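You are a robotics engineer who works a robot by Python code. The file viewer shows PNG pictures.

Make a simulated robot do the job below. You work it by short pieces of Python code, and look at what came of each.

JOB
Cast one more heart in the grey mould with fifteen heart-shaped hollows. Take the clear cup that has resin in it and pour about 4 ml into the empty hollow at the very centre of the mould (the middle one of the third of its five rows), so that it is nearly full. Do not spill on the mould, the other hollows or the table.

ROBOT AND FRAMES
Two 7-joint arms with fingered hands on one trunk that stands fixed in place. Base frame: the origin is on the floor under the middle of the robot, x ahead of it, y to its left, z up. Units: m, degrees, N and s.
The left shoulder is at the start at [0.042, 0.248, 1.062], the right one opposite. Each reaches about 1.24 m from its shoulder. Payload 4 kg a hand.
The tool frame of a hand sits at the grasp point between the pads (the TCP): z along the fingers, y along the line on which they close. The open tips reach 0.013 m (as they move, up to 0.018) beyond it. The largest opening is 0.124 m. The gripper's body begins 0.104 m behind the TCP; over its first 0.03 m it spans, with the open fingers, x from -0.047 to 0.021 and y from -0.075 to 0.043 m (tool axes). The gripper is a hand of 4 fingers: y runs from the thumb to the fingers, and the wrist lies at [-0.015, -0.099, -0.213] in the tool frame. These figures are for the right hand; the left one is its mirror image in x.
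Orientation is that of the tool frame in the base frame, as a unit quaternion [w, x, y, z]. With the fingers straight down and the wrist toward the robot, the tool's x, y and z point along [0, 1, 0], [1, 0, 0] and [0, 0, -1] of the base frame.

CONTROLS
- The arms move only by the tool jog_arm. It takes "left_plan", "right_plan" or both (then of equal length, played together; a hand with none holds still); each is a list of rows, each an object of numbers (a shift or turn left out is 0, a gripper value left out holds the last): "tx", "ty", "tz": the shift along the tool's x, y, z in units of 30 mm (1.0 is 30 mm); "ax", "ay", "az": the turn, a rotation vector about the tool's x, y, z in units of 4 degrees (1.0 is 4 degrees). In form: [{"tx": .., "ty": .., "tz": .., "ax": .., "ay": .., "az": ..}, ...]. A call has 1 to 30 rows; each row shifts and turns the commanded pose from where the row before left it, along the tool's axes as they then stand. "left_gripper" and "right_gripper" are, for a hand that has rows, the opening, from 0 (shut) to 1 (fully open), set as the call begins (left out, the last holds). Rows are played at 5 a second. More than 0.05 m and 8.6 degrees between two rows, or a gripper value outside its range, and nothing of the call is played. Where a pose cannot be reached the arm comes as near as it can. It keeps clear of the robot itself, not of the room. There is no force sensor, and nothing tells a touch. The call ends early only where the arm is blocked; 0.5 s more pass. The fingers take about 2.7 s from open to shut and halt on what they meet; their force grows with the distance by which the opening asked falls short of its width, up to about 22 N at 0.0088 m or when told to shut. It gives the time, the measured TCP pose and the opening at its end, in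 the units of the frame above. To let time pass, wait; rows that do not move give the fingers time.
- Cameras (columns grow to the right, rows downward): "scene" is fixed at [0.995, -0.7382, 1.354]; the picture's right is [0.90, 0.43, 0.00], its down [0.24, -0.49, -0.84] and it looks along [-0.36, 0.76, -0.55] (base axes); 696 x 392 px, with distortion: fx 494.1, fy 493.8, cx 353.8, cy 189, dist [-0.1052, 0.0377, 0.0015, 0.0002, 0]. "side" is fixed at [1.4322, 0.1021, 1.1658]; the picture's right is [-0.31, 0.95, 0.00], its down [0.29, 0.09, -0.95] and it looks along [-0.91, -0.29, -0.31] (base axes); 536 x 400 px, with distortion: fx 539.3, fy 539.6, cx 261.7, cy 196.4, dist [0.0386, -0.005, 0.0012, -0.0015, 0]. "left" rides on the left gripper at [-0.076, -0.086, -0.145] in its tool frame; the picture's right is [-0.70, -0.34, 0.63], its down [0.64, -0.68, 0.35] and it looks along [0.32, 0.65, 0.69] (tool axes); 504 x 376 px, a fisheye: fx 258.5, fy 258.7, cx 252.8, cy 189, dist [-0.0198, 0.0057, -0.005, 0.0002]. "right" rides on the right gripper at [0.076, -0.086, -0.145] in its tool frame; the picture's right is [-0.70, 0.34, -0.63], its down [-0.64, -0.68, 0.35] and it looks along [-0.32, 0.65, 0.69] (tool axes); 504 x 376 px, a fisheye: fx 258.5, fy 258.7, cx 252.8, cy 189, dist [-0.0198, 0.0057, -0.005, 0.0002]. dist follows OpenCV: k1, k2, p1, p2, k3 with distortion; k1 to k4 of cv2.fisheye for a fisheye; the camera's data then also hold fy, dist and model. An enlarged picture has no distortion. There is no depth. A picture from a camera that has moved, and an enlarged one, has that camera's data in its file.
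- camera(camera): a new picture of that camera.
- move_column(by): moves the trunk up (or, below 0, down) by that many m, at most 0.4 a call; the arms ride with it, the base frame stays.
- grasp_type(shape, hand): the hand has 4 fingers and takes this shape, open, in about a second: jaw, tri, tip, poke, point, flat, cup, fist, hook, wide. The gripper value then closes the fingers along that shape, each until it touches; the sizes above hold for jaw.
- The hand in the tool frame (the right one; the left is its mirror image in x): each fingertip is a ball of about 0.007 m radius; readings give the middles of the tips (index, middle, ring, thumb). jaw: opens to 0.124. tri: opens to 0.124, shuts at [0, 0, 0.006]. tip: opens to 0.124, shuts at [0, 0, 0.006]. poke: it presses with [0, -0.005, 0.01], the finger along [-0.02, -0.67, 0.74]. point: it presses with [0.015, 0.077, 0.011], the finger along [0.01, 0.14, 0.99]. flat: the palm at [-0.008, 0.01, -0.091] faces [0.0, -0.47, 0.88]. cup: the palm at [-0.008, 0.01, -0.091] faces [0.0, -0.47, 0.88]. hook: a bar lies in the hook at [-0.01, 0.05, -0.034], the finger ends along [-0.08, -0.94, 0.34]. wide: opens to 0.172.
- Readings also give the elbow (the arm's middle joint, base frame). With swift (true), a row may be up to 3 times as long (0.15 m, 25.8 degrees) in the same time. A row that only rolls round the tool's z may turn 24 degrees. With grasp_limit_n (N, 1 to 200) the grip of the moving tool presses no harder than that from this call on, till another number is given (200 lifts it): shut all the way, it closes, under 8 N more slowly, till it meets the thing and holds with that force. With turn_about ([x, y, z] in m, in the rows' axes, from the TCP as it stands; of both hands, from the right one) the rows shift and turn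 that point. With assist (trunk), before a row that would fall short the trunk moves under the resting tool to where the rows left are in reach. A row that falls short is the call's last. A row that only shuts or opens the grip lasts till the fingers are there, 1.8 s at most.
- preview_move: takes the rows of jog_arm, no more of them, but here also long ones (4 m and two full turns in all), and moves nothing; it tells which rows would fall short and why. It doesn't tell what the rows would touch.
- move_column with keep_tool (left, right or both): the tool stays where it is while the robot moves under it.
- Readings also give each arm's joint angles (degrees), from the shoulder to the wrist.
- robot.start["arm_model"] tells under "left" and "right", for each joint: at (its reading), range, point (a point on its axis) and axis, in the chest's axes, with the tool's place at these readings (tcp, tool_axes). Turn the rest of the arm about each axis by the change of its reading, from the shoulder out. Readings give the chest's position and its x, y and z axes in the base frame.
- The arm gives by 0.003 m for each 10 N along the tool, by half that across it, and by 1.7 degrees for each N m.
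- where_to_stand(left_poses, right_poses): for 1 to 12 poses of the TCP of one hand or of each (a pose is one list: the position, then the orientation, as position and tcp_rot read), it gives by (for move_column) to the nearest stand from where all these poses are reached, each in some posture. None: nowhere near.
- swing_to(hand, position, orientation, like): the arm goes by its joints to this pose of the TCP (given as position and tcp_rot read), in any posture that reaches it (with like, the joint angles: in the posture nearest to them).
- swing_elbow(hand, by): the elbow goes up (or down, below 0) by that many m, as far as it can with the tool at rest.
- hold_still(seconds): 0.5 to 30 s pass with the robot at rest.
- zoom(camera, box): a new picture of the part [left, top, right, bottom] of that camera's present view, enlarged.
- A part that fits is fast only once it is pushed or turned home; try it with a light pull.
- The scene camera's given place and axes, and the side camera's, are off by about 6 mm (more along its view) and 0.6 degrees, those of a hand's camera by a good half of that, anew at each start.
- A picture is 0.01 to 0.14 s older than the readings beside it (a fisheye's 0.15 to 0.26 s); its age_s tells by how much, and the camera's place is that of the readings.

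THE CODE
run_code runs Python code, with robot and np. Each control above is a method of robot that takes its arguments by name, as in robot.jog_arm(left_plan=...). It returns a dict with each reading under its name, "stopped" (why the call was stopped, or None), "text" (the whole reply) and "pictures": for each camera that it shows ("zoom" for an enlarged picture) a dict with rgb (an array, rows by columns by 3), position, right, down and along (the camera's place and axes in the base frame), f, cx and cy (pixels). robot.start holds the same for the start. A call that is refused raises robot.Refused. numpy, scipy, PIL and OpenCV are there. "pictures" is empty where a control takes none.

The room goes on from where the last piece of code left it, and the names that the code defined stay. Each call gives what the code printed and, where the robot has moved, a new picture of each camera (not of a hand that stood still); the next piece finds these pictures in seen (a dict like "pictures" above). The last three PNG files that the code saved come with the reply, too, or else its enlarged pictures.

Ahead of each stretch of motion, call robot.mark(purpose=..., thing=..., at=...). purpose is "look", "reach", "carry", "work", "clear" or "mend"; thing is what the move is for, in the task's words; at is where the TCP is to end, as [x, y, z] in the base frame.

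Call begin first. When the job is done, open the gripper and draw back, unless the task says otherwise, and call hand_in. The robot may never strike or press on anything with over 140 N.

Request:
begin()

```text
The code runs in /workdir/runs/start0.
time_s: 0.0
left_position: [0.7173, 0.1162, 1.0264]
left_tcp_rot: [-0.002, 0.707, 0.708, 0.0]
left_gripper_width: 0.124
left_shape: jaw
left_fingertips: [[-0.0077, 0.0687, 0.0058], [0.0089, 0.0692, 0.0046], [0.0257, 0.0696, 0.0004], [0.0002, -0.0685, 0.0018]]
left_joint angles: [78.6, 28.3, -41.4, 113.6, 46.4, -115.1, 53.1]
left_elbow: [0.489, 0.4706, 0.9264]
right_position: [0.7101, -0.4355, 1.0649]
right_tcp_rot: [-0.001, 0.707, 0.707, 0.0]
right_gripper_width: 0.1237
right_shape: jaw
right_fingertips: [[0.0077, 0.0689, 0.0049], [-0.0094, 0.0688, 0.0047], [-0.0261, 0.0696, -0.0003], [0.0002, -0.0695, 0.0012]]
right_joint angles: [76.0, 59.1, -32.3, 109.7, 65.4, -100.0, 33.7]
right_elbow: [0.3185, -0.6854, 0.9789]
trunk travel left (down, up): [-0.225, 0.253]
chest position: [0.0085, -0.002, 1.0649]
chest axes: [[0.9874, 0.0005, -0.1585], [-0.0002, 1.0, 0.002], [0.1585, -0.0019, 0.9874]]
at 0 s; pictures: scene, right, left, side
```

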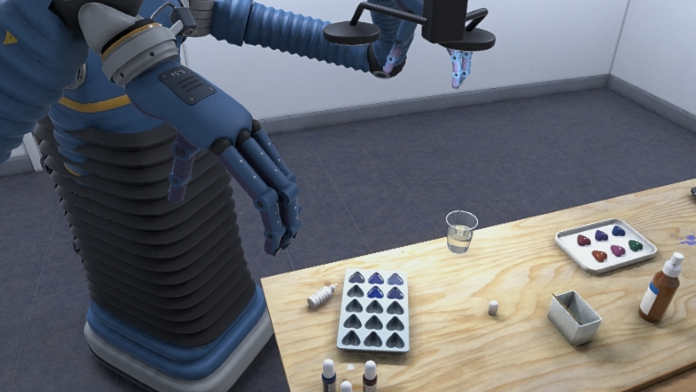

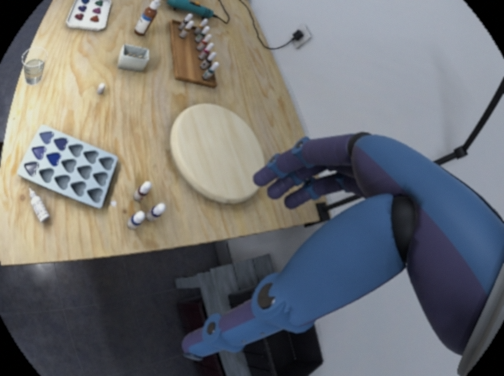

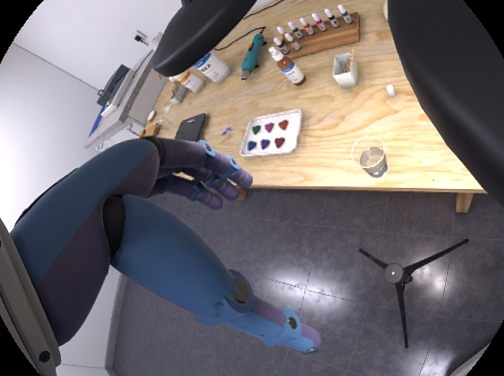

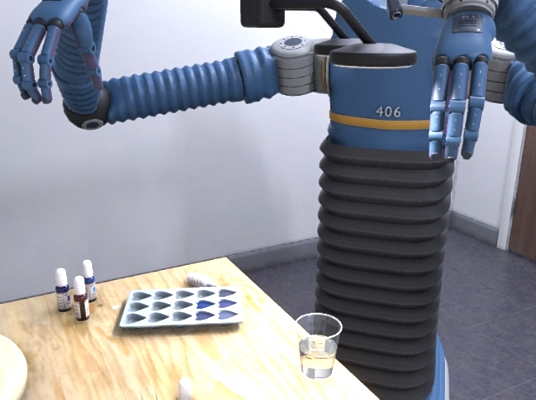

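```python
from PIL import Image
import cv2, json
for k,v in robot.start.items():
    if k not in ('pictures','text'): print(k, v)
for c,p in robot.start['pictures'].items():
    print(c, {k:(v if k!='rgb' else v.shape) for k,v in p.items()})
Z={}
def zoom(cam,box,name):
    r=robot.zoom(camera=cam,box=box); p=r['pictures']['zoom']; Z[name]=p
    Image.fromarray(p['rgb']).save(name+'.png'); print(name,{k:(v if k!='rgb' else v.shape) for k,v in p.items()}); return p
zoom('scene',[300,250,440,370],'sc_mould')
zoom('scene',[420,195,505,265],'sc_cup')
zoom('side',[270,300,370,390],'sd_cup')
```

```text
stopped None
time_s 0.0
left_position [0.7173, 0.1162, 1.0264]
left_tcp_rot [-0.002, 0.707, 0.708, 0.0]
left_gripper_width 0.124
left_shape jaw
left_fingertips [[-0.0077, 0.0687, 0.0058], [0.0089, 0.0692, 0.0046], [0.0257, 0.0696, 0.0004], [0.0002, -0.0685, 0.0018]]
left_joint angles [78.6, 28.3, -41.4, 113.6, 46.4, -115.1, 53.1]
left_elbow [0.489, 0.4706, 0.9264]
right_position [0.7101, -0.4355, 1.0649]
right_tcp_rot [-0.001, 0.707, 0.707, 0.0]
right_gripper_width 0.1237
right_shape jaw
right_fingertips [[0.0077, 0.0689, 0.0049], [-0.0094, 0.0688, 0.0047], [-0.0261, 0.0696, -0.0003], [0.0002, -0.0695, 0.0012]]
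right_joint angles [76.0, 59.1, -32.3, 109.7, 65.4, -100.0, 33.7]
right_elbow [0.3185, -0.6854, 0.9789]
trunk travel left (down, up) [-0.225, 0.253]
chest position [0.0085, -0.002, 1.0649]
chest axes [[0.9874, 0.0005, -0.1585], [-0.0002, 1.0, 0.002], [0.1585, -0.0019, 0.9874]]
arm_model {'left': {'at': [78.59, 28.34, -41.38, 113.58, 46.42, -115.08, 53.06], 'range': [[-66.0, 170.0], [-23.0, 147.0], [-147.0, 147.0], [2.0, 144.0], [-164.0, 164.0], [-115.0, 115.0], [-172.0, 172.0]], 'point': [[0.0339, 0.1648, 0.001], [0.0339, 0.2501, 0.0008], [0.1687, 0.3241, -0.0257], [0.4996, 0.4754, -0.063], [0.5458, 0.372, 0.047], [0.5682, 0.1363, 0.2717], [0.608, 0.1362, 0.2338]], 'axis': [[-0.0003, -1.0, 0.0019], [0.1925, 0.0018, 0.9813], [-0.8638, -0.4741, 0.1703], [0.2221, -0.6618, -0.716], [-0.0689, 0.7219, -0.6886], [-0.5516, -0.6027, -0.5767], [-0.7237, 0.002, 0.6901]], 'slides': [False, False, False, False, False, False, False], 'tcp': [0.7007, 0.1208, 0.0775], 'tool_axes': [[0.0, 1.0, -0.003], [0.9867, 0.0005, 0.1627], [0.1627, -0.0029, -0.9867]]}, 'right': {'at': [75.98, 59.15, -32.27, 109.66, 65.36, -99.97, 33.7], 'range': [[-66.0, 170.0], [-23.0, 147.0], [-147.0, 147.0], [2.0, 144.0], [-164.0, 164.0], [-115.0, 115.0], [-172.0, 172.0]], 'point': [[0.0338, -0.1607, 0.0016], [0.0337, -0.246, 0.0018], [0.1114, -0.38, -0.0169], [0.3163, -0.6825, -0.0345], [0.4091, -0.6246, 0.0794], [0.5528, -0.4457, 0.3115], [0.5927, -0.4459, 0.2736]], 'axis': [[-0.0003, -1.0, 0.0019], [-0.2368, -0.0018, -0.9715], [0.498, -0.8589, -0.1198], [-0.5789, -0.4321, 0.6915], [0.4406, 0.5479, 0.7111], [0.3823, -0.8312, 0.4036], [0.7237, -0.0022, -0.6901]], 'slides': [False, False, False, False, False, False, False], 'tcp': [0.6853, -0.4313, 0.1172], 'tool_axes': [[0.0006, 1.0, -0.0025], [0.9867, -0.0002,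 0.1627], [0.1627, -0.0026, -0.9867]]}}
scene {'position': array([ 0.995 , -0.7382,  1.354 ]), 'right': array([0.9008, 0.4343, 0.    ]), 'down': array([ 0.2367, -0.4909, -0.8384]), 'along': array([-0.3641,  0.7553, -0.545 ]), 'f': 494.1, 'cx': 353.8, 'cy': 189.0, 'fy': 493.8, 'dist': array([-0.1052,  0.0377,  0.0015,  0.0002,  0.    ]), 'model': 'radial', 'age_s': 0.046, 'rgb': (392, 696, 3)}
right {'position': array([ 0.6217, -0.3594,  1.2115]), 'right': array([ 0.3367, -0.6978,  0.6322]), 'down': array([-0.6828, -0.6433, -0.3464]), 'along': array([ 0.6484, -0.3151, -0.693 ]), 'f': 258.5, 'cx': 252.8, 'cy': 189.0, 'fy': 258.7, 'dist': array([-0.0198,  0.0057, -0.005 ,  0.0002]), 'model': 'fisheye', 'age_s': 0.24, 'rgb': (376, 504, 3)}
left {'position': array([0.6324, 0.0399, 1.1708]), 'right': array([-0.3371, -0.6961, -0.6339]), 'down': array([-0.6833,  0.6441, -0.344 ]), 'along': array([ 0.6477,  0.3172, -0.6927]), 'f': 258.5, 'cx': 252.8, 'cy': 189.0, 'fy': 258.7, 'dist': array([-0.0198,  0.0057, -0.005 ,  0.0002]), 'model': 'fisheye', 'age_s': 0.178, 'rgb': (376, 504, 3)}
side {'position': array([1.4322, 0.1021, 1.1658]), 'right': array([-0.3083,  0.9513,  0.    ]), 'down': array([ 0.2924,  0.0948, -0.9516]), 'along': array([-0.9052, -0.2934, -0.3073]), 'f': 539.3, 'cx': 261.7, 'cy': 196.4, 'fy': 539.6, 'dist': array([ 0.0386, -0.005 ,  0.0012, -0.0015,  0.    ]), 'model': 'radial', 'age_s': 0.097, 'rgb': (400, 536, 3)}
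sc_mould {'position': array([ 0.995 , -0.7382,  1.354 ]), 'right': array([0.9008, 0.4343, 0.    ]), 'down': array([ 0.2367, -0.4909, -0.8384]), 'along': array([-0.3641,  0.7553, -0.545 ]), 'f': 1568.3, 'cx': 295.5, 'cy': -194.0, 'age_s': 0.046, 'rgb': (390, 696, 3)}
sc_cup {'position': array([ 0.995 , -0.7382,  1.354 ]), 'right': array([0.9008, 0.4343, 0.    ]), 'down': array([ 0.2367, -0.4909, -0.8384]), 'along': array([-0.3641,  0.7553, -0.545 ]), 'f': 2714.5, 'cx': -254.5, 'cy': -32.9, 'age_s': 0.046, 'rgb': (390, 696, 3)}
sd_cup {'position': array([1.4322, 0.1021, 1.1658]), 'right': array([-0.3083,  0.9513,  0.    ]), 'down': array([ 0.2924,  0.0948, -0.9516]), 'along': array([-0.9052, -0.2934, -0.3073]), 'f': 2393.3, 'cx': 9.6, 'cy': -458.2, 'age_s': 0.097, 'rgb': (396, 536, 3)}
at 0 s; pictures: sc_mould.png, sc_cup.png, sd_cup.png
```

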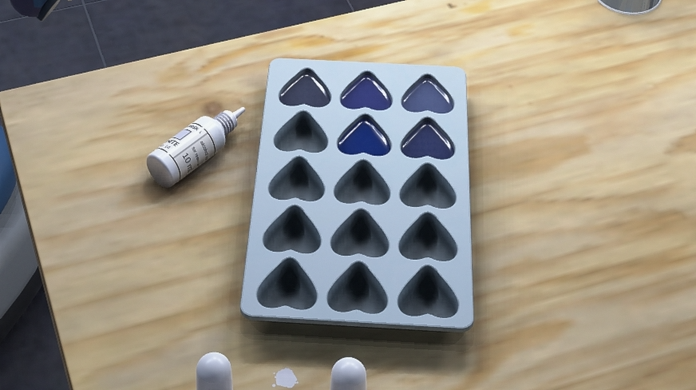

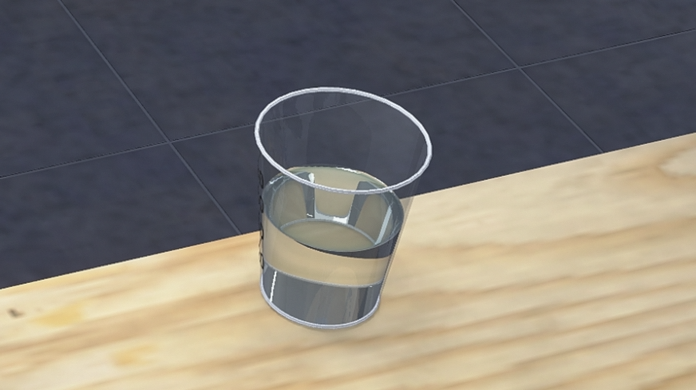

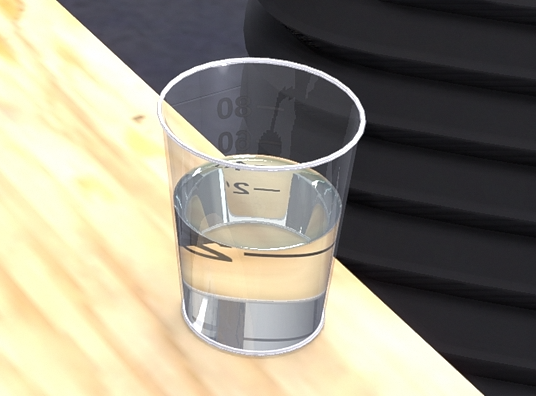

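```python
zoom('side',[105,255,260,350],'sd_mould')
zoom('right',[5,105,135,235],'r_mould')
zoom('left',[340,120,410,195],'l_cup')
```

```text
sd_mould {'position': array([1.4322, 0.1021, 1.1658]), 'right': array([-0.3083,  0.9513,  0.    ]), 'down': array([ 0.2924,  0.0948, -0.9516]), 'along': array([-0.9052, -0.2934, -0.3073]), 'f': 1873.9, 'cx': 541.6, 'cy': -169.0, 'age_s': 0.097, 'rgb': (396, 536, 3)}
r_mould {'position': array([ 0.6217, -0.3594,  1.2115]), 'right': array([ 0.3367, -0.6978,  0.6322]), 'down': array([-0.6828, -0.6433, -0.3464]), 'along': array([ 0.6484, -0.3151, -0.693 ]), 'f': 460.2, 'cx': 730.8, 'cy': 311.3, 'age_s': 0.24, 'rgb': (504, 504, 3)}
l_cup {'position': array([0.6324, 0.0399, 1.1708]), 'right': array([-0.3371, -0.6961, -0.6339]), 'down': array([-0.6833,  0.6441, -0.344 ]), 'along': array([ 0.6477,  0.3172, -0.6927]), 'f': 1352.2, 'cx': -475.9, 'cy': 448.5, 'age_s': 0.178, 'rgb': (504, 504, 3)}
at 0 s; pictures: sd_mould.png, r_mould.png, l_cup.png
```

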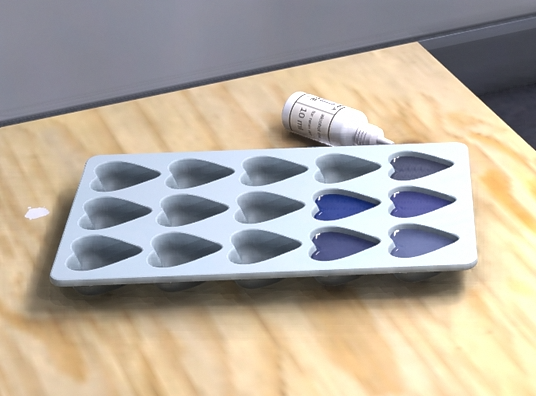

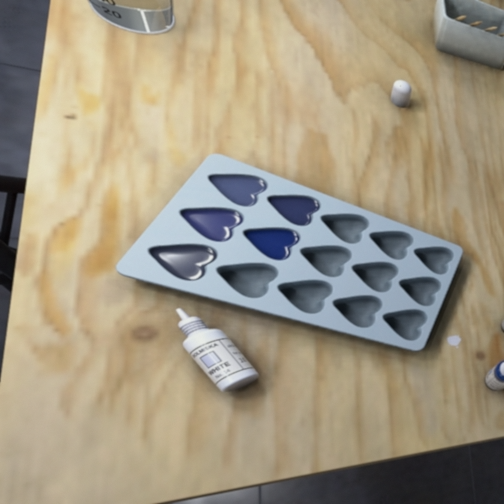

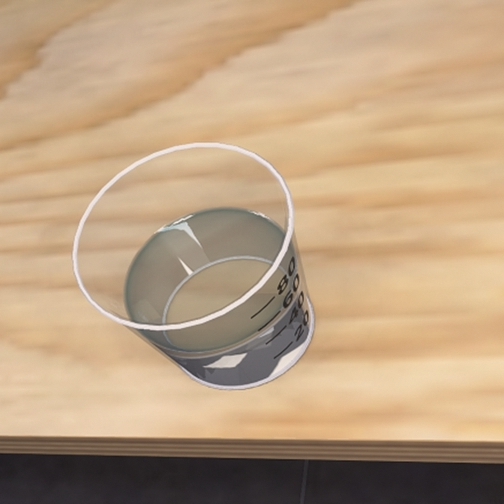

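```python
zoom('scene',[300,0,520,124],'sc_stand')
zoom('side',[220,0,440,164],'sd_stand')
zoom('right',[5,35,70,100],'r_cup')
```

```text
sc_stand {'position': array([ 0.995 , -0.7382,  1.354 ]), 'right': array([0.9008, 0.4343, 0.    ]), 'down': array([ 0.2367, -0.4909, -0.8384]), 'along': array([-0.3641,  0.7553, -0.545 ]), 'f': 1488.3, 'cx': 173.2, 'cy': 586.1, 'age_s': 0.046, 'rgb': (390, 696, 3)}
sd_stand {'position': array([1.4322, 0.1021, 1.1658]), 'right': array([-0.3083,  0.9513,  0.    ]), 'down': array([ 0.2924,  0.0948, -0.9516]), 'along': array([-0.9052, -0.2934, -0.3073]), 'f': 1307.1, 'cx': 102.8, 'cy': 473.9, 'age_s': 0.097, 'rgb': (396, 536, 3)}
r_cup {'position': array([ 0.6217, -0.3594,  1.2115]), 'right': array([ 0.3367, -0.6978,  0.6322]), 'down': array([-0.6828, -0.6433, -0.3464]), 'along': array([ 0.6484, -0.3151, -0.693 ]), 'f': 296.8, 'cx': 636.2, 'cy': 636.2, 'age_s': 0.24, 'rgb': (504, 504, 3)}
at 0 s; pictures: sc_stand.png, sd_stand.png, r_cup.png
```

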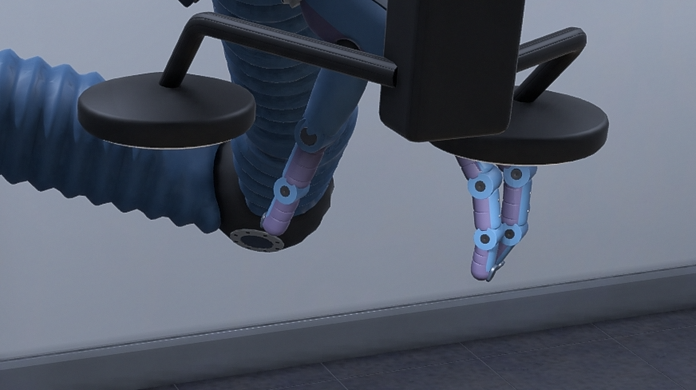

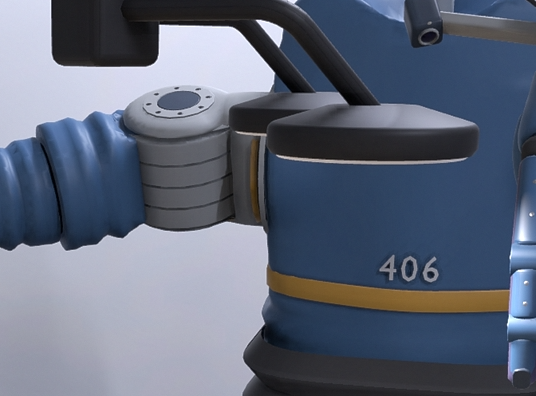

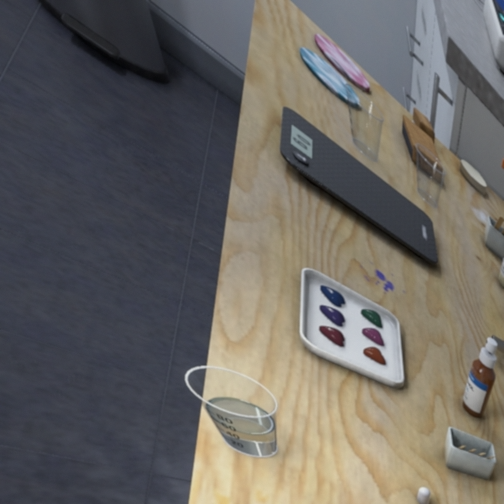

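```python
from scipy.spatial.transform import Rotation as Rot
from scipy.optimize import least_squares
np.set_printoptions(precision=4,suppress=True)
def ray(p,u,v):
    if p.get('model')=='fisheye':
        K=np.array([[p['f'],0,p['cx']],[0,p['fy'],p['cy']],[0,0,1]])
        x,y=cv2.fisheye.undistortPoints(np.array([[[u,v]]],float),K,np.array(p['dist']))[0,0]
    elif p.get('model')=='radial':
        K=np.array([[p['f'],0,p['cx']],[0,p['fy'],p['cy']],[0,0,1]])
        x,y=cv2.undistortPoints(np.array([[[u,v]]],float),K,np.array(p['dist']))[0,0]
    else:
        x,y=(u-p['cx'])/p['f'],(v-p['cy'])/p['f']
    d=x*np.array(p['right'])+y*np.array(p['down'])+np.array(p['along'])
    return np.array(p['position']),d/np.linalg.norm(d)
def proj(p,P):
    P=np.atleast_2d(P)-np.array(p['position'])
    c=np.stack([P@p['right'],P@p['down'],P@p['along']],1)
    if p.get('model')=='fisheye':
        r=np.hypot(c[:,0],c[:,1]); th=np.arctan2(r,c[:,2]); k=p['dist']
        td=th*(1+k[0]*th**2+k[1]*th**4+k[2]*th**6+k[3]*th**8)
        return np.stack([p['f']*td*c[:,0]/r+p['cx'],p['fy']*td*c[:,1]/r+p['cy']],1)
    if p.get('model')=='radial':
        K=np.array([[p['f'],0,p['cx']],[0,p['fy'],p['cy']],[0,0,1]])
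        return cv2.projectPoints(c,np.zeros(3),np.zeros(3),K,np.array(p['dist']))[0][:,0]
    return np.stack([p['f']*c[:,0]/c[:,2]+p['cx'],p['f']*c[:,1]/c[:,2]+p['cy']],1)
def tri(obs):
    A=np.zeros((3,3));b=np.zeros(3);R=[]
    for p,u,v in obs:
        o,d=ray(p,u,v);M=np.eye(3)-np.outer(d,d);A+=M;b+=M@o;R.append((o,M))
    X=np.linalg.solve(A,b)
    return X,[round(float(np.linalg.norm(M@(X-o))*1000),1) for o,M in R]
def onz(p,u,v,z):
    o,d=ray(p,u,v);return o+d*(z-o[2])/d[2]
print('rim',tri([(Z['sc_cup'],343.5,140),(Z['sd_cup'],262,113),(Z['l_cup'],184,236),(Z['r_cup'],231,391)]))
print('bot',tri([(Z['sc_cup'],321,292),(Z['sd_cup'],253,316),(Z['l_cup'],240,323)]))
for n,a,b,c in [('TL',(270,57),(467,142),(114,270)),('TR',(467,68),(479,267),(214,151)),('BR',(474,329),(49,284),(466,247)),('BL',(239,319),(88,155),(423,352)),('ctr',(362,184),(268,208),(326,260))]:
    print(n,tri([(Z['sc_mould'],*a),(Z['sd_mould'],*b),(Z['r_mould'],*c)]))
print('lampA',tri([(Z['sc_stand'],167,112),(Z['sd_stand'],305,115)]))
print('lampB',tri([(Z['sc_stand'],520,130),(Z['sd_stand'],373,137)]))
print('box',tri([(Z['sc_stand'],447,125),(Z['sd_stand'],105,62)]))
```

```text
rim (array([ 0.857 , -0.0048,  0.8165]), [3.5, 6.9, 3.7, 7.5])
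bot (array([ 0.8599, -0.0074,  0.7508]), [4.0, 3.9, 2.7])
TL (array([ 0.7014, -0.1641,  0.7679]), [2.7, 7.2, 5.4])
TR (array([ 0.8013, -0.1229,  0.7664]), [2.1, 6.3, 5.0])
BR (array([ 0.8666, -0.2833,  0.7656]), [2.6, 4.6, 2.4])
BL (array([ 0.7662, -0.3248,  0.7653]), [2.2, 5.2, 3.9])
ctr (array([ 0.7835, -0.2256,  0.7655]), [2.8, 6.2, 4.8])
lampA (array([ 0.6488, -0.0277,  1.1338]), [3.0, 3.0])
lampB (array([0.8217, 0.0318, 1.1316]), [2.1, 2.1])
box (array([ 0.818 , -0.0949,  1.1646]), [3.5, 3.5])
at 0 s; pictures: none, as the robot has not moved
```

```python
S0=robot.start['pictures']
def topview(p,z,x0,x1,y0,y1,res):
    xs=np.arange(x1,x0,-res); ys=np.arange(y1,y0,-res)
    X,Y=np.meshgrid(xs,ys,indexing='ij')
    uv=proj(p,np.stack([X.ravel(),Y.ravel(),np.full(X.size,z)],1)).reshape(X.shape+(2,)).astype(np.float32)
    return cv2.remap(p['rgb'],uv[...,0],uv[...,1],cv2.INTER_CUBIC)
ims=[topview(S0[c],0.75,0.55,1.25,-0.55,0.25,0.0015) for c in ['scene','side','right','left']]
Image.fromarray(np.vstack([np.hstack(ims[:2]),np.hstack(ims[2:])])).save('top.png')
print('corner',onz(S0['scene'],261,278,0.75),onz(S0['side'],229,258,0.75),'edge',onz(S0['scene'],695,179,0.75),onz(S0['scene'],290,391,0.75))
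print('tripod',onz(S0['left'],395,272,0.1))
```

```text
corner [ 0.5691 -0.232   0.75  ] [ 0.579  -0.2381  0.75  ] edge [1.318  0.5006 0.75  ] [ 0.7355 -0.4044  0.75  ]
tripod [0.7828 0.1359 0.1   ]
at 0 s; pictures: top.png
```

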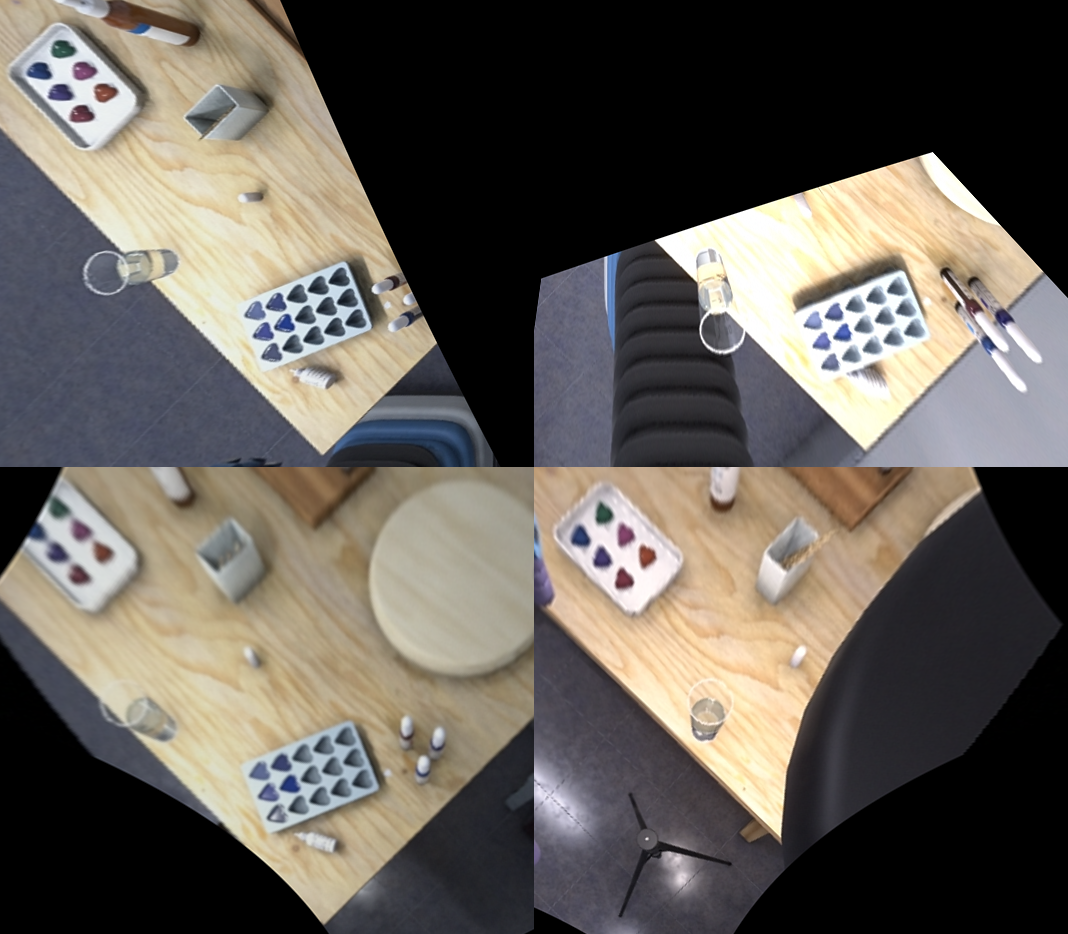

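```python
def zq(cam,box,name):
    r=robot.zoom(camera=cam,box=box); p=r['pictures']['zoom']; Z[name]=p; return p
def save(name,p=None,s=1):
    im=(p if p is not None else Z[name])
    if isinstance(im,dict): im=im['rgb']
    if s!=1: im=cv2.resize(im,None,fx=s,fy=s,interpolation=cv2.INTER_CUBIC)
    Image.fromarray(im).save(name+'.png')
zq('left',[340,220,480,360],'l_tripod'); save('l_tripod')
zq('scene',[250,190,610,392],'sc_table'); zq('side',[0,240,400,400],'sd_table')
zq('right',[0,40,200,280],'r_table'); zq('left',[240,60,480,220],'l_table')
ims=[topview(Z[c],0.75,0.55,1.1,-0.45,0.15,0.001) for c in ['sc_table','sd_table','r_table','l_table']]
save('top',np.vstack([np.hstack(ims[:2]),np.hstack(ims[2:])]))
```

```text
at 0 s; pictures: l_tripod.png, top.png
```

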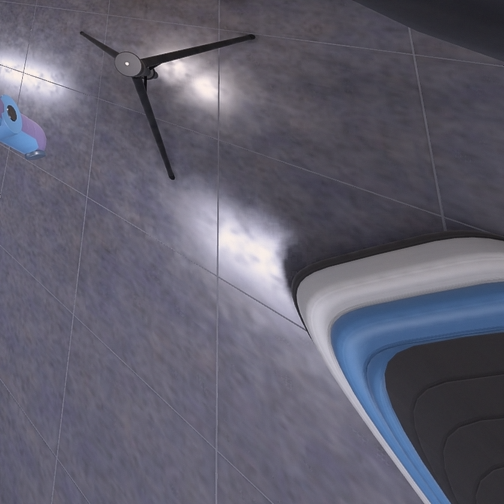

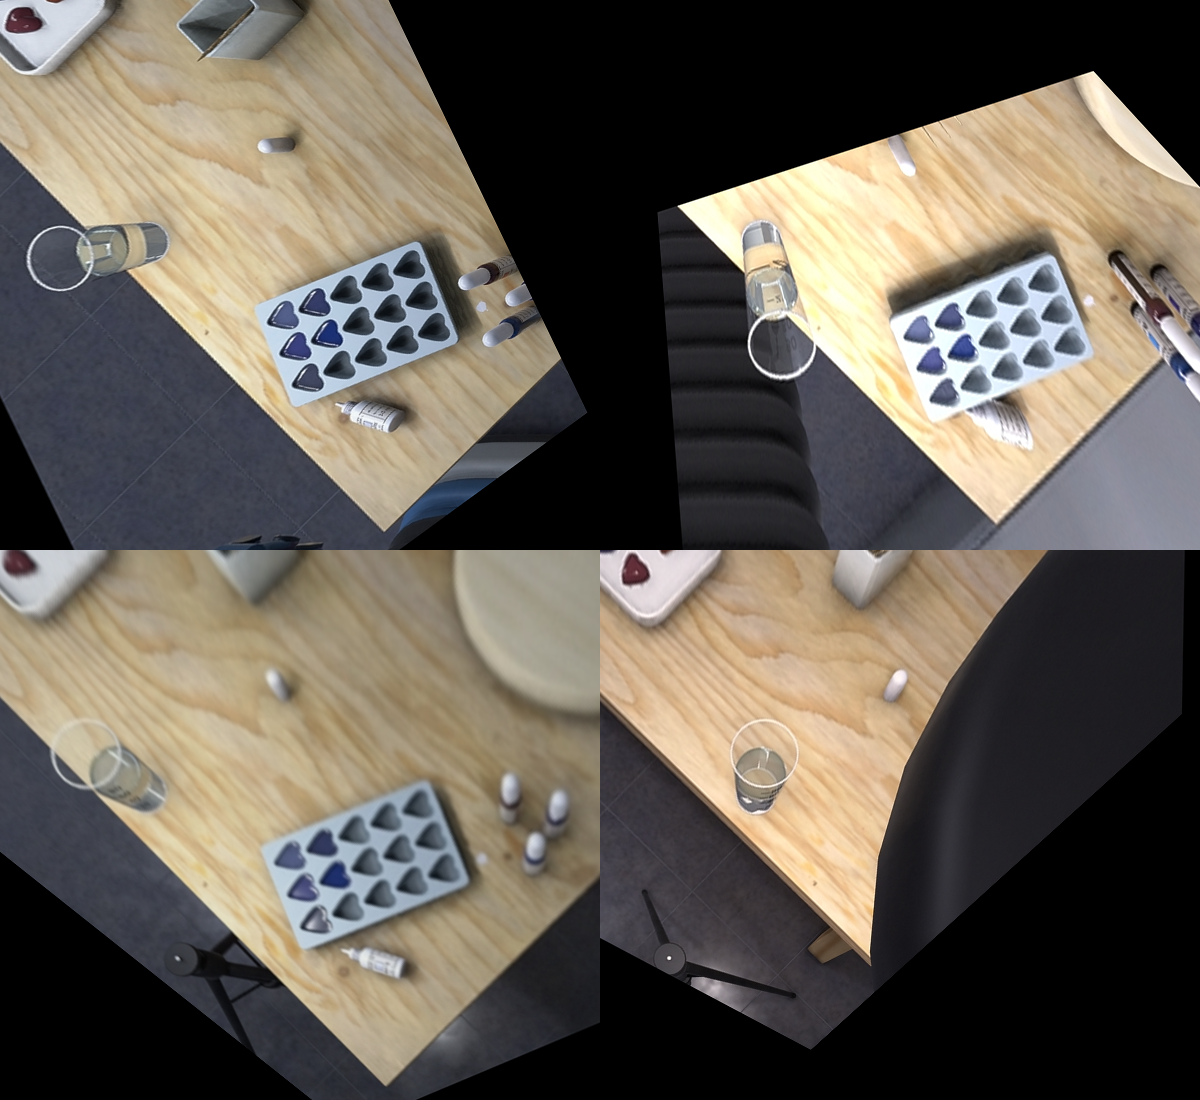

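```python
from scipy.ndimage import gaussian_filter
def hp(im,s1=1.2,s2=8):
    g=im.astype(float)[...,2]*0.6+im.astype(float)[...,1]*0.4
    return (gaussian_filter(g,s1)-gaussian_filter(g,s2)).astype(np.float32)
def match(A,B,i,j,h=22,s=22):
    T=A[i-h:i+h+1,j-h:j+h+1]; W=B[i-h-s:i+h+s+1,j-h-s:j+h+s+1]
    if T.shape!=(2*h+1,)*2 or W.shape!=(2*(h+s)+1,)*2: return None
    R=cv2.matchTemplate(W,T,cv2.TM_CCOEFF_NORMED); a,b=np.unravel_index(R.argmax(),R.shape)
    if a in(0,2*s) or b in (0,2*s): return None
    da=0.5*(R[a-1,b]-R[a+1,b])/(R[a-1,b]-2*R[a,b]+R[a+1,b]); db=0.5*(R[a,b-1]-R[a,b+1])/(R[a,b-1]-2*R[a,b]+R[a,b+1])
    return i+a-s+da,j+b-s+db,R[a,b]
names={'scene':'sc_table','side':'sd_table','right':'r_table','left':'l_table'}
T={c:hp(topview(Z[n],0.75,0.55,1.1,-0.45,0.15,0.001)) for c,n in names.items()}
pts=[(332,207),(250,215),(215,225),(180,200),(150,170),(120,130),(100,200),(130,230),(190,260),(200,320),(180,370),(120,350),(60,340),(160,100),(445,320),(480,380),(200,420),(290,215),(100,100)]
OBS=[]
for i,j in pts:
    o={'scene':(i,j)}
    s=''
    for c in ['side','right','left']:
        m=match(T['scene'],T[c],i,j)
        if m: s+=f' {c} {m[0]-i:.1f},{m[1]-j:.1f} ({m[2]:.2f})'
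        if m and m[2]>0.6: o[c]=m[:2]
    print((i,j),s); OBS.append(o)
TM={c:hp(topview(Z[n],0.766,0.66,0.92,-0.37,-0.08,0.0005),1.5,12) for c,n in {'scene':'sc_mould','side':'sd_mould','right':'r_table'}.items()}
save('top',np.hstack([topview(Z[n],0.766,0.66,0.92,-0.37,-0.08,0.0005) for n in ['sc_mould','sd_mould','r_mould']]))
```

```text
(332, 207)  side -4.8,11.8 (0.90) right 1.7,-1.7 (0.99) left 1.2,7.8 (0.93)
(250, 215)  side -3.9,10.0 (0.98) right 0.3,-3.1 (0.99) left 1.2,5.8 (0.99)
(215, 225)  side -3.0,10.0 (0.99) right 1.1,-2.2 (0.99) left 1.0,5.1 (0.99)
(180, 200)  right 0.2,-3.3 (0.98) left 2.1,5.6 (0.87)
(150, 170)  right 0.1,-3.3 (0.99) left -3.0,-3.2 (0.85)
(120, 130)  right -1.4,-4.6 (0.98) left 2.6,3.5 (0.98)
(100, 200)  side 3.8,4.6 (0.05) right -1.3,-3.9 (0.96) left 2.1,2.6 (0.98)
(130, 230)  side -4.1,0.8 (0.13) right -1.3,-3.5 (0.92) left 1.2,2.9 (0.93)
(190, 260)  side -2.8,8.5 (0.98) right -0.1,-2.8 (0.99) left 0.6,4.3 (0.99)
(200, 320)  side -3.2,8.3 (0.97) right 0.4,-2.3 (0.98)
(180, 370)  side -3.8,6.8 (0.99) right -0.2,-1.9 (0.98)
(120, 350)  right -0.7,-2.5 (0.96)
(60, 340)  right -2.1,-2.9 (0.95) left -0.2,1.1 (0.98)
(160, 100)  right -13.3,-14.8 (0.84) left 3.6,5.3 (0.98)
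(445, 320)  side -5.6,12.5 (0.96) right 3.2,-0.1 (0.99) left -18.3,-15.4 (0.12)
(480, 380)  side -6.7,11.6 (0.94) right 3.5,1.4 (0.98)
(200, 420)  side -4.9,5.9 (0.99) right -0.7,-2.4 (0.95) left -10.9,9.0 (0.34)
(290, 215)  side -3.5,11.7 (0.90) right 1.4,-2.4 (0.99) left 0.9,7.1 (0.99)
(100, 100)  right -1.2,-4.8 (0.98) left 3.3,2.7 (0.98)
at 0 s; pictures: top.png
```

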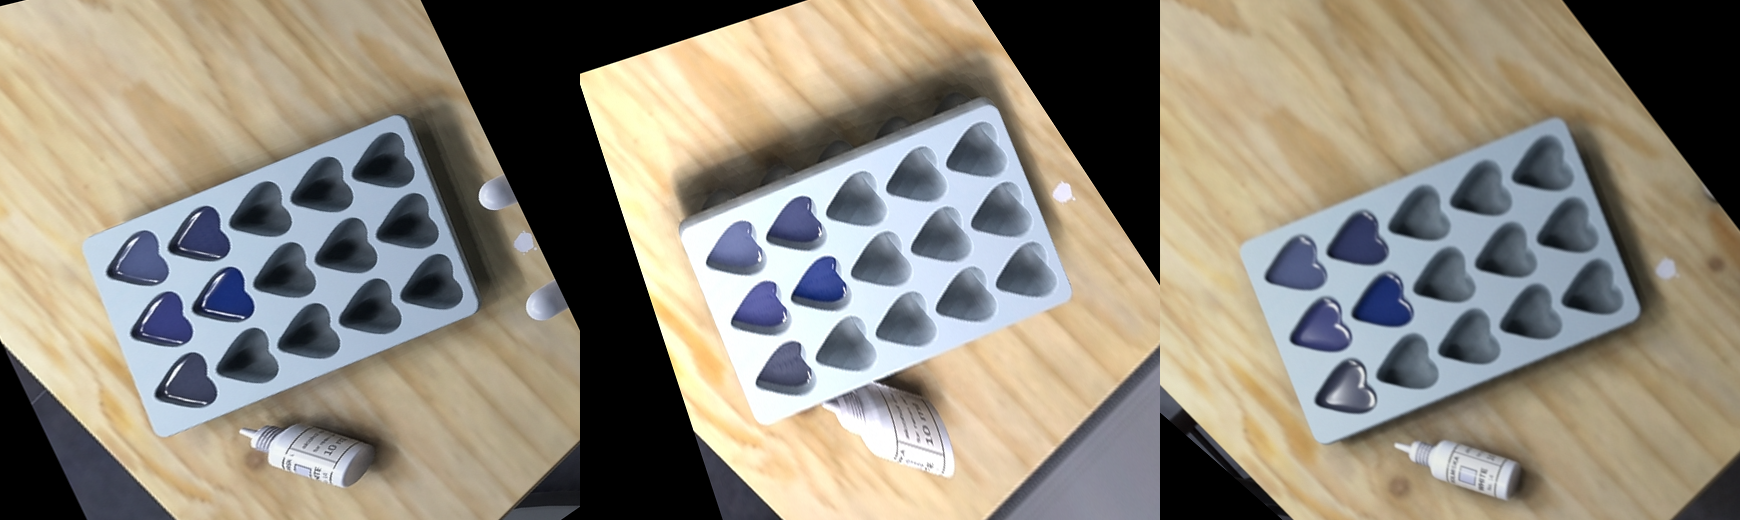

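```python
def Rq(q): return Rot.from_quat([q[1],q[2],q[3],q[0]]).as_matrix()
def qR(R):
    q=Rot.from_matrix(R).as_quat(); return [float(q[3]),float(q[0]),float(q[1]),float(q[2])]
def tips(r,h): return np.array(r[h+'_position'])+np.array(r[h+'_fingertips'])@Rq(r[h+'_tcp_rot']).T
def draw(p,P,rad=None,s=1,col=(255,0,0),im=None):
    if im is None:
        im=p['rgb'].copy()
        if s!=1: im=cv2.resize(im,None,fx=s,fy=s,interpolation=cv2.INTER_CUBIC)
    for X in np.atleast_2d(P):
        u,v=(proj(p,X)[0]+0.5)*s-0.5
        if not np.isfinite(u+v) or abs(u)>1e5 or abs(v)>1e5: continue
        rr=1 if rad is None else rad*p['f']*s/((X-p['position'])@p['along'])
        cv2.circle(im,(int(u*16),int(v*16)),int(abs(rr)*16),col,1,cv2.LINE_AA,4)
    return im
tr=tips(robot.start,'right'); tl=tips(robot.start,'left')
zq('scene',[160,170,310,270],'sc_rt'); zq('scene',[370,35,490,100],'sc_lt'); zq('side',[10,50,115,125],'sd_rt'); zq('side',[405,105,500,175],'sd_lt')
save('a',np.vstack([draw(Z['sc_rt'],tr,0.007,1.5),draw(Z['sc_lt'],tl,0.007,1.5)]))
save('b',np.vstack([draw(Z['sd_rt'],tr,0.007,1.5),draw(Z['sd_lt'],tl,0.007,1.5)]))
for n,t in [('sc_rt',tr),('sc_lt',tl),('sd_rt',tr),('sd_lt',tl)]: print(n,proj(Z[n],t)*1.5,Z[n]['rgb'].shape)
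```

```text
sc_rt [[855.9042 369.2583]
 [799.5408 427.1531]
 [743.3802 465.1454]
 [182.6915 170.3604]] (390, 696, 3)
sc_lt [[703.477  472.5693]
 [728.0362 441.7133]
 [753.3857 398.1156]
 [123.8683 344.5244]] (390, 696, 3)
sd_rt [[308.1353 382.2505]
 [231.7541 377.398 ]
 [151.3951 347.5166]
 [700.1447 279.7647]] (396, 536, 3)
sd_lt [[286.7604 410.3234]
 [415.7645 410.8831]
 [551.2775 389.5862]
 [349.     202.0759]] (396, 536, 3)
at 0 s; pictures: a.png, b.png
```

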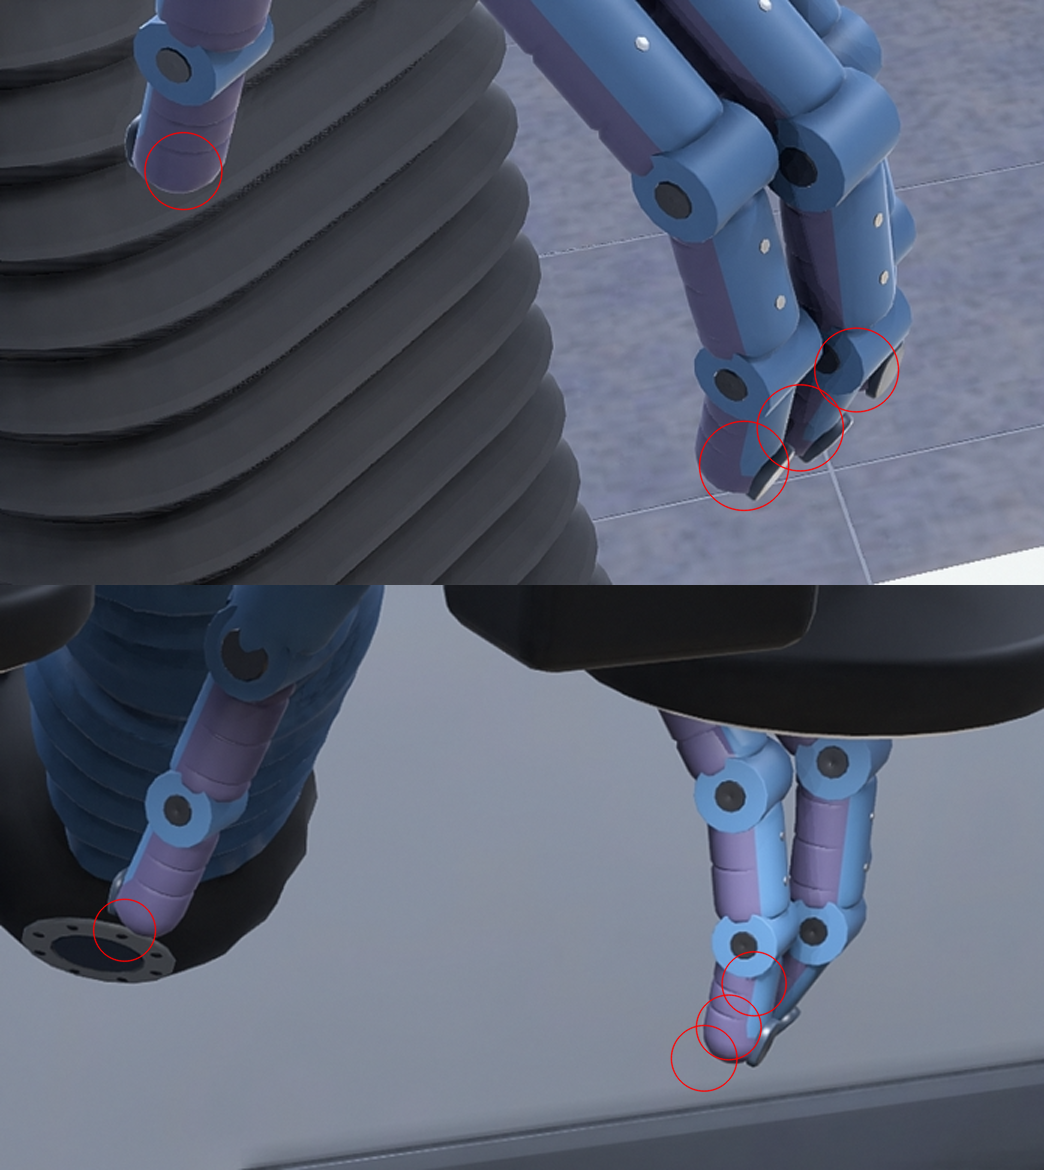

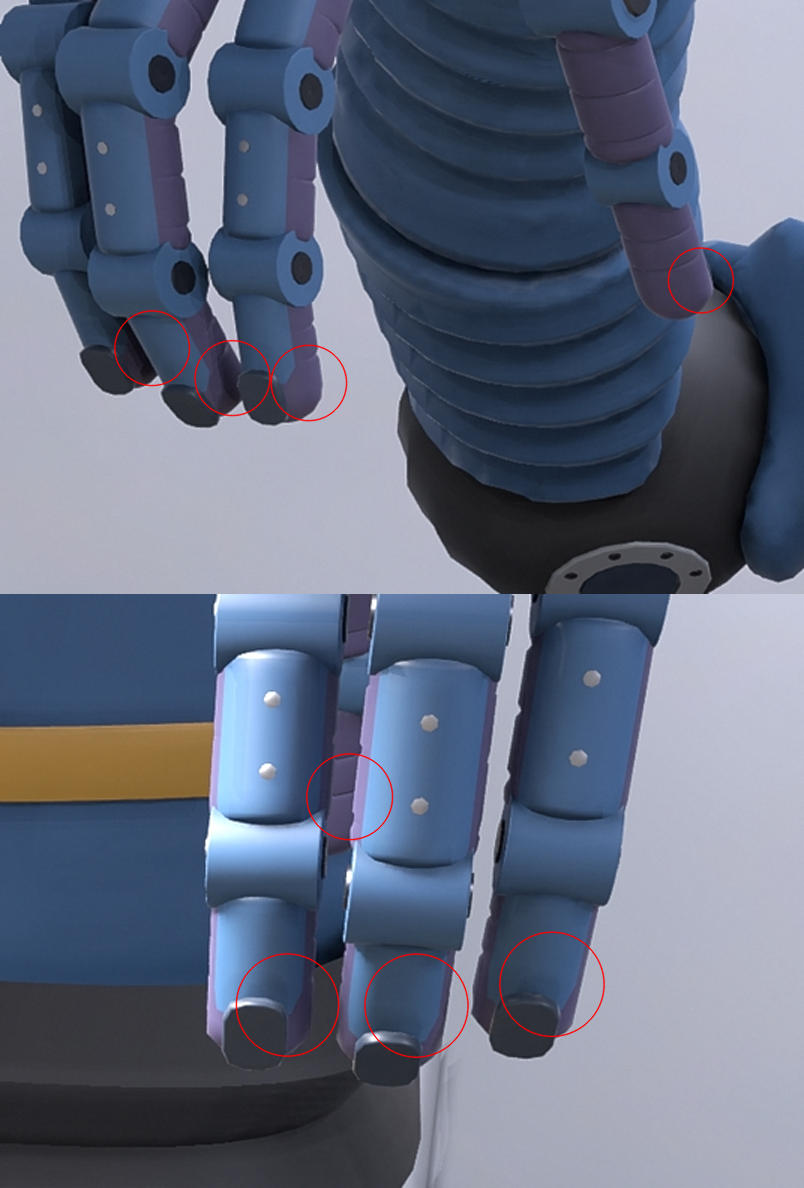

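```python
from scipy.ndimage import map_coordinates
# table observations in pixels
TOBS=[]
for (i,j),o in zip(pts,OBS):
    if (i,j) in [(160,100)]: o.pop('right',None)
    if (i,j) in [(150,170),(180,200)]: o.pop('left',None)
    TOBS.append({c:(Z[names[c]],proj(Z[names[c]],np.array([1.1-a*0.001,0.15-b*0.001,0.75]))[0]) for c,(a,b) in o.items()})
# mould observations
def gm(im):
    g=np.log(gaussian_filter(im.astype(float)[...,1],1.2)+20); gy,gx=np.gradient(g); m=np.hypot(gx,gy)
    return np.minimum(m,0.03).astype(np.float32)
mn={'scene':'sc_mould','side':'sd_mould','right':'r_mould'}
TV={c:topview(Z[n],0.766,0.66,0.92,-0.37,-0.08,0.0005) for c,n in mn.items()}
g=gaussian_filter(TV['scene'].astype(float)[...,0],0.7)
mask=(g<135).astype(np.uint8); nl,lab,st,cen=cv2.connectedComponentsWithStats(mask)
HC=[(c[1],c[0],s[4],k) for k,(c,s) in enumerate(zip(cen,st)) if 1500<s[4]<3000 and 110<c[0]<460 and 130<c[1]<400]
print(np.array(HC))
MOBS=[]
for a,b,ar,k in HC:
    i,j=int(round(a)),int(round(b)); o={'scene':(i,j)}
    for c in ['side','right']:
        m=match(gm(TV['scene']),gm(TV[c]),i,j,32,27)
        if m and m[2]>0.6:o[c]=m[:2]
    print(i,j,{c:np.round(np.array(v)-[i,j],1) for c,v in o.items()})
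    MOBS.append({c:(Z[mn[c]],proj(Z[mn[c]],np.array([0.92-u*0.0005,-0.08-v*0.0005,0.766]))[0]) for c,(u,v) in o.items()})
def circ(C,r,ax=np.array([0,0,1.]),n=72):
    ax=ax/np.linalg.norm(ax); e1=np.cross(ax,[0,1,0.01]); e1/=np.linalg.norm(e1); e2=np.cross(ax,e1)
    t=np.linspace(0,2*np.pi,n,endpoint=False); return np.array(C)+r*(np.outer(np.cos(t),e1)+np.outer(np.sin(t),e2))
def ridge(p,uv,w=8,sg=1.0):
    g=gaussian_filter(p['rgb'].astype(float)[...,2],sg); out=[]
    tg=np.roll(uv,-1,0)-np.roll(uv,1,0); nr=np.stack([tg[:,1],-tg[:,0]],1); nr/=np.linalg.norm(nr,axis=1)[:,None]
    s=np.arange(-w,w+.01,0.25)
    for q,n in zip(uv,nr):
        f=lambda s:map_coordinates(g,[q[1]+s*n[1],q[0]+s*n[0]],order=1)
        v=f(s)-np.maximum(f(s-4),f(s+4))
        if v.max()>8: out.append(q+s[v.argmax()]*n)
    return np.array(out)
RIM={}
ims=[]
for c,n,uv0 in [('scene','sc_cup',(343.5,140)),('side','sd_cup',(262,113)),('left','l_cup',(184,236)),('right','r_cup',(231,391))]:
    C=onz(Z[n],*uv0,0.8165); uv=proj(Z[n],circ(C,0.0275)); RIM[c]=(Z[n],ridge(Z[n],uv,8))
    im=Z[n]['rgb'].copy()
    for q in RIM[c][1]: cv2.circle(im,tuple(int(round(x)) for x in q),1,(255,0,0),-1)
    u,v=int(uv0[0]),int(uv0[1]); ims.append(cv2.copyMakeBorder(im,150,150,150,150,0)[v:v+300,u:u+300])
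save('a',np.hstack(ims))
```

```text
[[ 162.916   384.5398 2464.        4.    ]
 [ 187.4731  323.0398 2435.        5.    ]
 [ 212.0566  261.7378 2403.        6.    ]
 [ 223.8186  408.6489 2464.        7.    ]
 [ 236.95    200.7253 2301.        8.    ]
 [ 248.2575  347.2846 2435.        9.    ]
 [ 261.5781  139.2186 2278.       10.    ]
 [ 272.9205  285.8729 2416.       11.    ]
 [ 284.6448  432.7891 2466.       12.    ]
 [ 297.4993  225.0264 2277.       13.    ]
 [ 309.1798  371.4789 2441.       14.    ]
 [ 322.5232  163.4855 2280.       15.    ]
 [ 333.8069  310.0289 2418.       16.    ]
 [ 358.4593  248.6651 2386.       17.    ]
 [ 383.1388  187.7269 2248.       19.    ]]
163 385 {'scene': array([0, 0]), 'side': array([-10.4,  12.8]), 'right': array([ 3.6, -0.9])}
187 323 {'scene': array([0, 0]), 'side': array([-10.2,  14.1]), 'right': array([ 3.7, -1.2])}
212 262 {'scene': array([0, 0]), 'side': array([-10.1,  15.6]), 'right': array([ 4. , -1.5])}
224 409 {'scene': array([0, 0]), 'side': array([-11.1,  13.5]), 'right': array([ 4.4, -0. ])}
237 201 {'scene': array([0, 0]), 'side': array([-10.2,  16.5]), 'right': array([ 4.4, -2.1])}
248 347 {'scene': array([0, 0]), 'side': array([-11.1,  14.9]), 'right': array([ 4.6, -0.6])}
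262 139 {'scene': array([0, 0]), 'side': array([-10.3,  17.8]), 'right': array([ 4.5, -2.2])}
273 286 {'scene': array([0, 0]), 'side': array([-10.9,  16.1]), 'right': array([ 4.9, -0.6])}
285 433 {'scene': array([0, 0]), 'side': array([-11.9,  13.9]), 'right': array([5.2, 0.7])}
297 225 {'scene': array([0, 0]), 'side': array([-11. ,  17.2]), 'right': array([ 5.3, -1.3])}
309 371 {'scene': array([0, 0]), 'side': array([-11.8,  15.6]), 'right': array([5.4, 0.2])}
323 163 {'scene': array([0, 0]), 'side': array([-11.2,  18.6]), 'right': array([ 5.3, -1.2])}
334 310 {'scene': array([0, 0]), 'side': array([-11.7,  16.8]), 'right': array([ 5.7, -0. ])}
358 249 {'scene': array([0, 0]), 'side': array([-11.7,  18. ]), 'right': array([ 5.9, -0.2])}
383 188 {'scene': array([0, 0]), 'side': array([-12. ,  19.1]), 'right': array([ 6.1, -0.3])}
at 0 s; pictures: a.png
```

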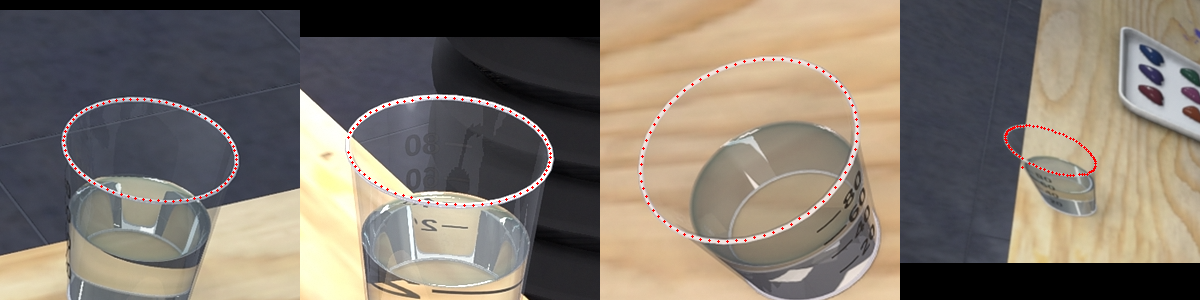

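```python
cams=['scene','side','right','left']
def adj(p,d):
    # d: shift (cam axes, m) and rotation (cam axes, rad)
    A=np.stack([p['right'],p['down'],p['along']],1); u,_,vt=np.linalg.svd(A); A=u@vt
    B=A@Rot.from_rotvec(d[3:]).as_matrix(); q=dict(p)
    q['position']=np.array(p['position'])+A@d[:3]; q['right'],q['down'],q['along']=B[:,0],B[:,1],B[:,2]; return q
TIP=[('scene','sc_rt',tr[2],(741,450)),('scene','sc_rt',tr[3],(182,153)),('scene','sc_lt',tl[0],(733,447)),('scene','sc_lt',tl[3],(147,320)),
('side','sd_rt',tr[0],(286,387)),('side','sd_rt',tr[3],(676,287)),('side','sd_lt',tl[0],(257,423)),('side','sd_lt',tl[2],(522,406))]
def mm(p,X,uv): return (proj(p,X)[0]-uv)/p['f']*((X-p['position'])@p['along'])
def circ_res(p,uvs,C,r,ax=np.array([0,0,1.])):
    P=proj(p,circ(C,r,ax,180)); A=P; B=np.roll(P,-1,0); d=B-A
    k=np.argmin(((uvs[:,None]-(A+B)[None]/2)**2).sum(2),1); e=uvs-A[k]; dd=d[k]/np.linalg.norm(d[k],axis=1)[:,None]
    return (e[:,0]*dd[:,1]-e[:,1]*dd[:,0])/p['f']*((C-p['position'])@p['along'])
nT,nM=len(TOBS),len(MOBS)
x0=np.concatenate([np.zeros(24),[0.75,0.766,0.857,-0.005,0.8165,0.0275],np.array([[1.1-a*.001,.15-b*.001] for a,b in pts]).ravel(),np.array([[.92-a*.0005,-.08-b*.0005] for a,b,_,_ in HC]).ravel()])
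sig={'scene':[.003,.003,.005]+[np.radians(.4)]*3,'side':[.003,.003,.005]+[np.radians(.4)]*3,'right':[.002,.002,.003]+[np.radians(.25)]*3,'left':[.002,.002,.003]+[np.radians(.25)]*3}
def res(x):
    D={c:x[6*k:6*k+6] for k,c in enumerate(cams)}; zt,zm=x[24:26]; r=[D[c]/sig[c] for c in cams]
    cache={}
    def A(c,p):
        if id(p) not in cache: cache[id(p)]=adj(p,D[c])
        return cache[id(p)]
    for k,o in enumerate(TOBS):
        X=np.array([*x[30+2*k:32+2*k],zt])
        for c,(p,uv) in o.items(): r.append(mm(A(c,p),X,uv)/0.0004)
    for k,o in enumerate(MOBS):
        X=np.array([*x[30+2*nT+2*k:32+2*nT+2*k],zm])
        for c,(p,uv) in o.items(): r.append(mm(A(c,p),X,uv)/0.0004)
    for c,(p,uvs) in RIM.items(): r.append(circ_res(A(c,p),uvs,x[26:29],x[29])/0.0008)
    for c,n,X,uv in TIP: r.append(mm(A(c,Z[n]),X,np.array(uv)/1.5)/0.0012)
    return np.concatenate(r)
sol=least_squares(res,x0,loss='soft_l1',x_scale=0.001,max_nfev=30); x=sol.x
D={c:x[6*k:6*k+6] for k,c in enumerate(cams)}
for c in cams: print(c,D[c][:3]*1000,np.degrees(D[c][3:]))
print('zt zm',x[24:26],'rim',x[26:30],'rms',np.sqrt((sol.fun**2).mean()),'tips',sol.fun[-16:]*1.2)
cov=np.linalg.inv(sol.jac.T@sol.jac); print('sd',np.sqrt(np.diag(cov))[24:30])
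H=x[30+2*nT:].reshape(-1,2); print(H)
ZT,ZM=x[24:26]; RIMC=x[26:29].copy(); RR=x[29]
```

```text
scene [ 1.3868 -2.2488  1.9178] [-0.4815 -0.2996 -0.4035]
side [ 2.3809 -2.0785  0.0627] [-0.0336  0.1483 -0.0816]
right [-0.9983 -0.6211 11.1974] [ 0.0836 -0.0108 -0.3586]
left [ 0.2925 -1.3161  4.1866] [0.3147 0.1698 0.341 ]
zt zm [0.7503 0.7656] rim [ 0.8574 -0.007   0.8149  0.0279] rms 0.613728164451443 tips [ 0.7247  0.5153  1.0369 -0.215  -0.7911  0.5134  0.205  -0.7577 -0.426
  0.1758  0.5191 -0.5301 -0.0015  0.3173 -0.1696 -0.0912]
sd [0.0009 0.0008 0.0008 0.0007 0.0008 0.0001]
[[ 0.8392 -0.2764]
 [ 0.8271 -0.2459]
 [ 0.8145 -0.216 ]
 [ 0.8089 -0.2887]
 [ 0.8019 -0.1859]
 [ 0.7968 -0.2582]
 [ 0.7893 -0.1555]
 [ 0.7843 -0.2283]
 [ 0.7787 -0.301 ]
 [ 0.7721 -0.1982]
 [ 0.7666 -0.2705]
 [ 0.7591 -0.1678]
 [ 0.754  -0.2405]
 [ 0.742  -0.2105]
 [ 0.7295 -0.1806]]
at 0 s; pictures: none, as the robot has not moved
```

```python
def A(c,p): return adj(p,D[c])
def poly(im,p,P,col=(255,0,0),s=1,closed=True):
    uv=((proj(p,P)+0.5)*s-0.5)*16
    cv2.polylines(im,[uv.astype(np.int32)],closed,col,1,cv2.LINE_AA,4); return im
def up(p,s): return cv2.resize(p['rgb'],None,fx=s,fy=s,interpolation=cv2.INTER_CUBIC)
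ims=[]
for c,n,box in [('scene','sc_cup',(230,60,450,350)),('side','sd_cup',(140,50,380,370)),('left','l_cup',(60,120,330,410))]:
    p=A(c,Z[n]); s=3; im=up(p,s)
    for q in circ([*RIMC[:2],0.7508],0.0215,n=36): draw(p,q,s=s,im=im)
    for q in circ([*RIMC[:2],0.783],0.0240,n=36): draw(p,q,s=s,im=im,col=(0,255,0))
    im=im[box[1]*s:box[3]*s,box[0]*s:box[2]*s]; ims.append(cv2.copyMakeBorder(im,0,960-im.shape[0],0,0,0))
save('a',np.hstack(ims))
```

```text
at 0 s; pictures: none, as the robot has not moved
```

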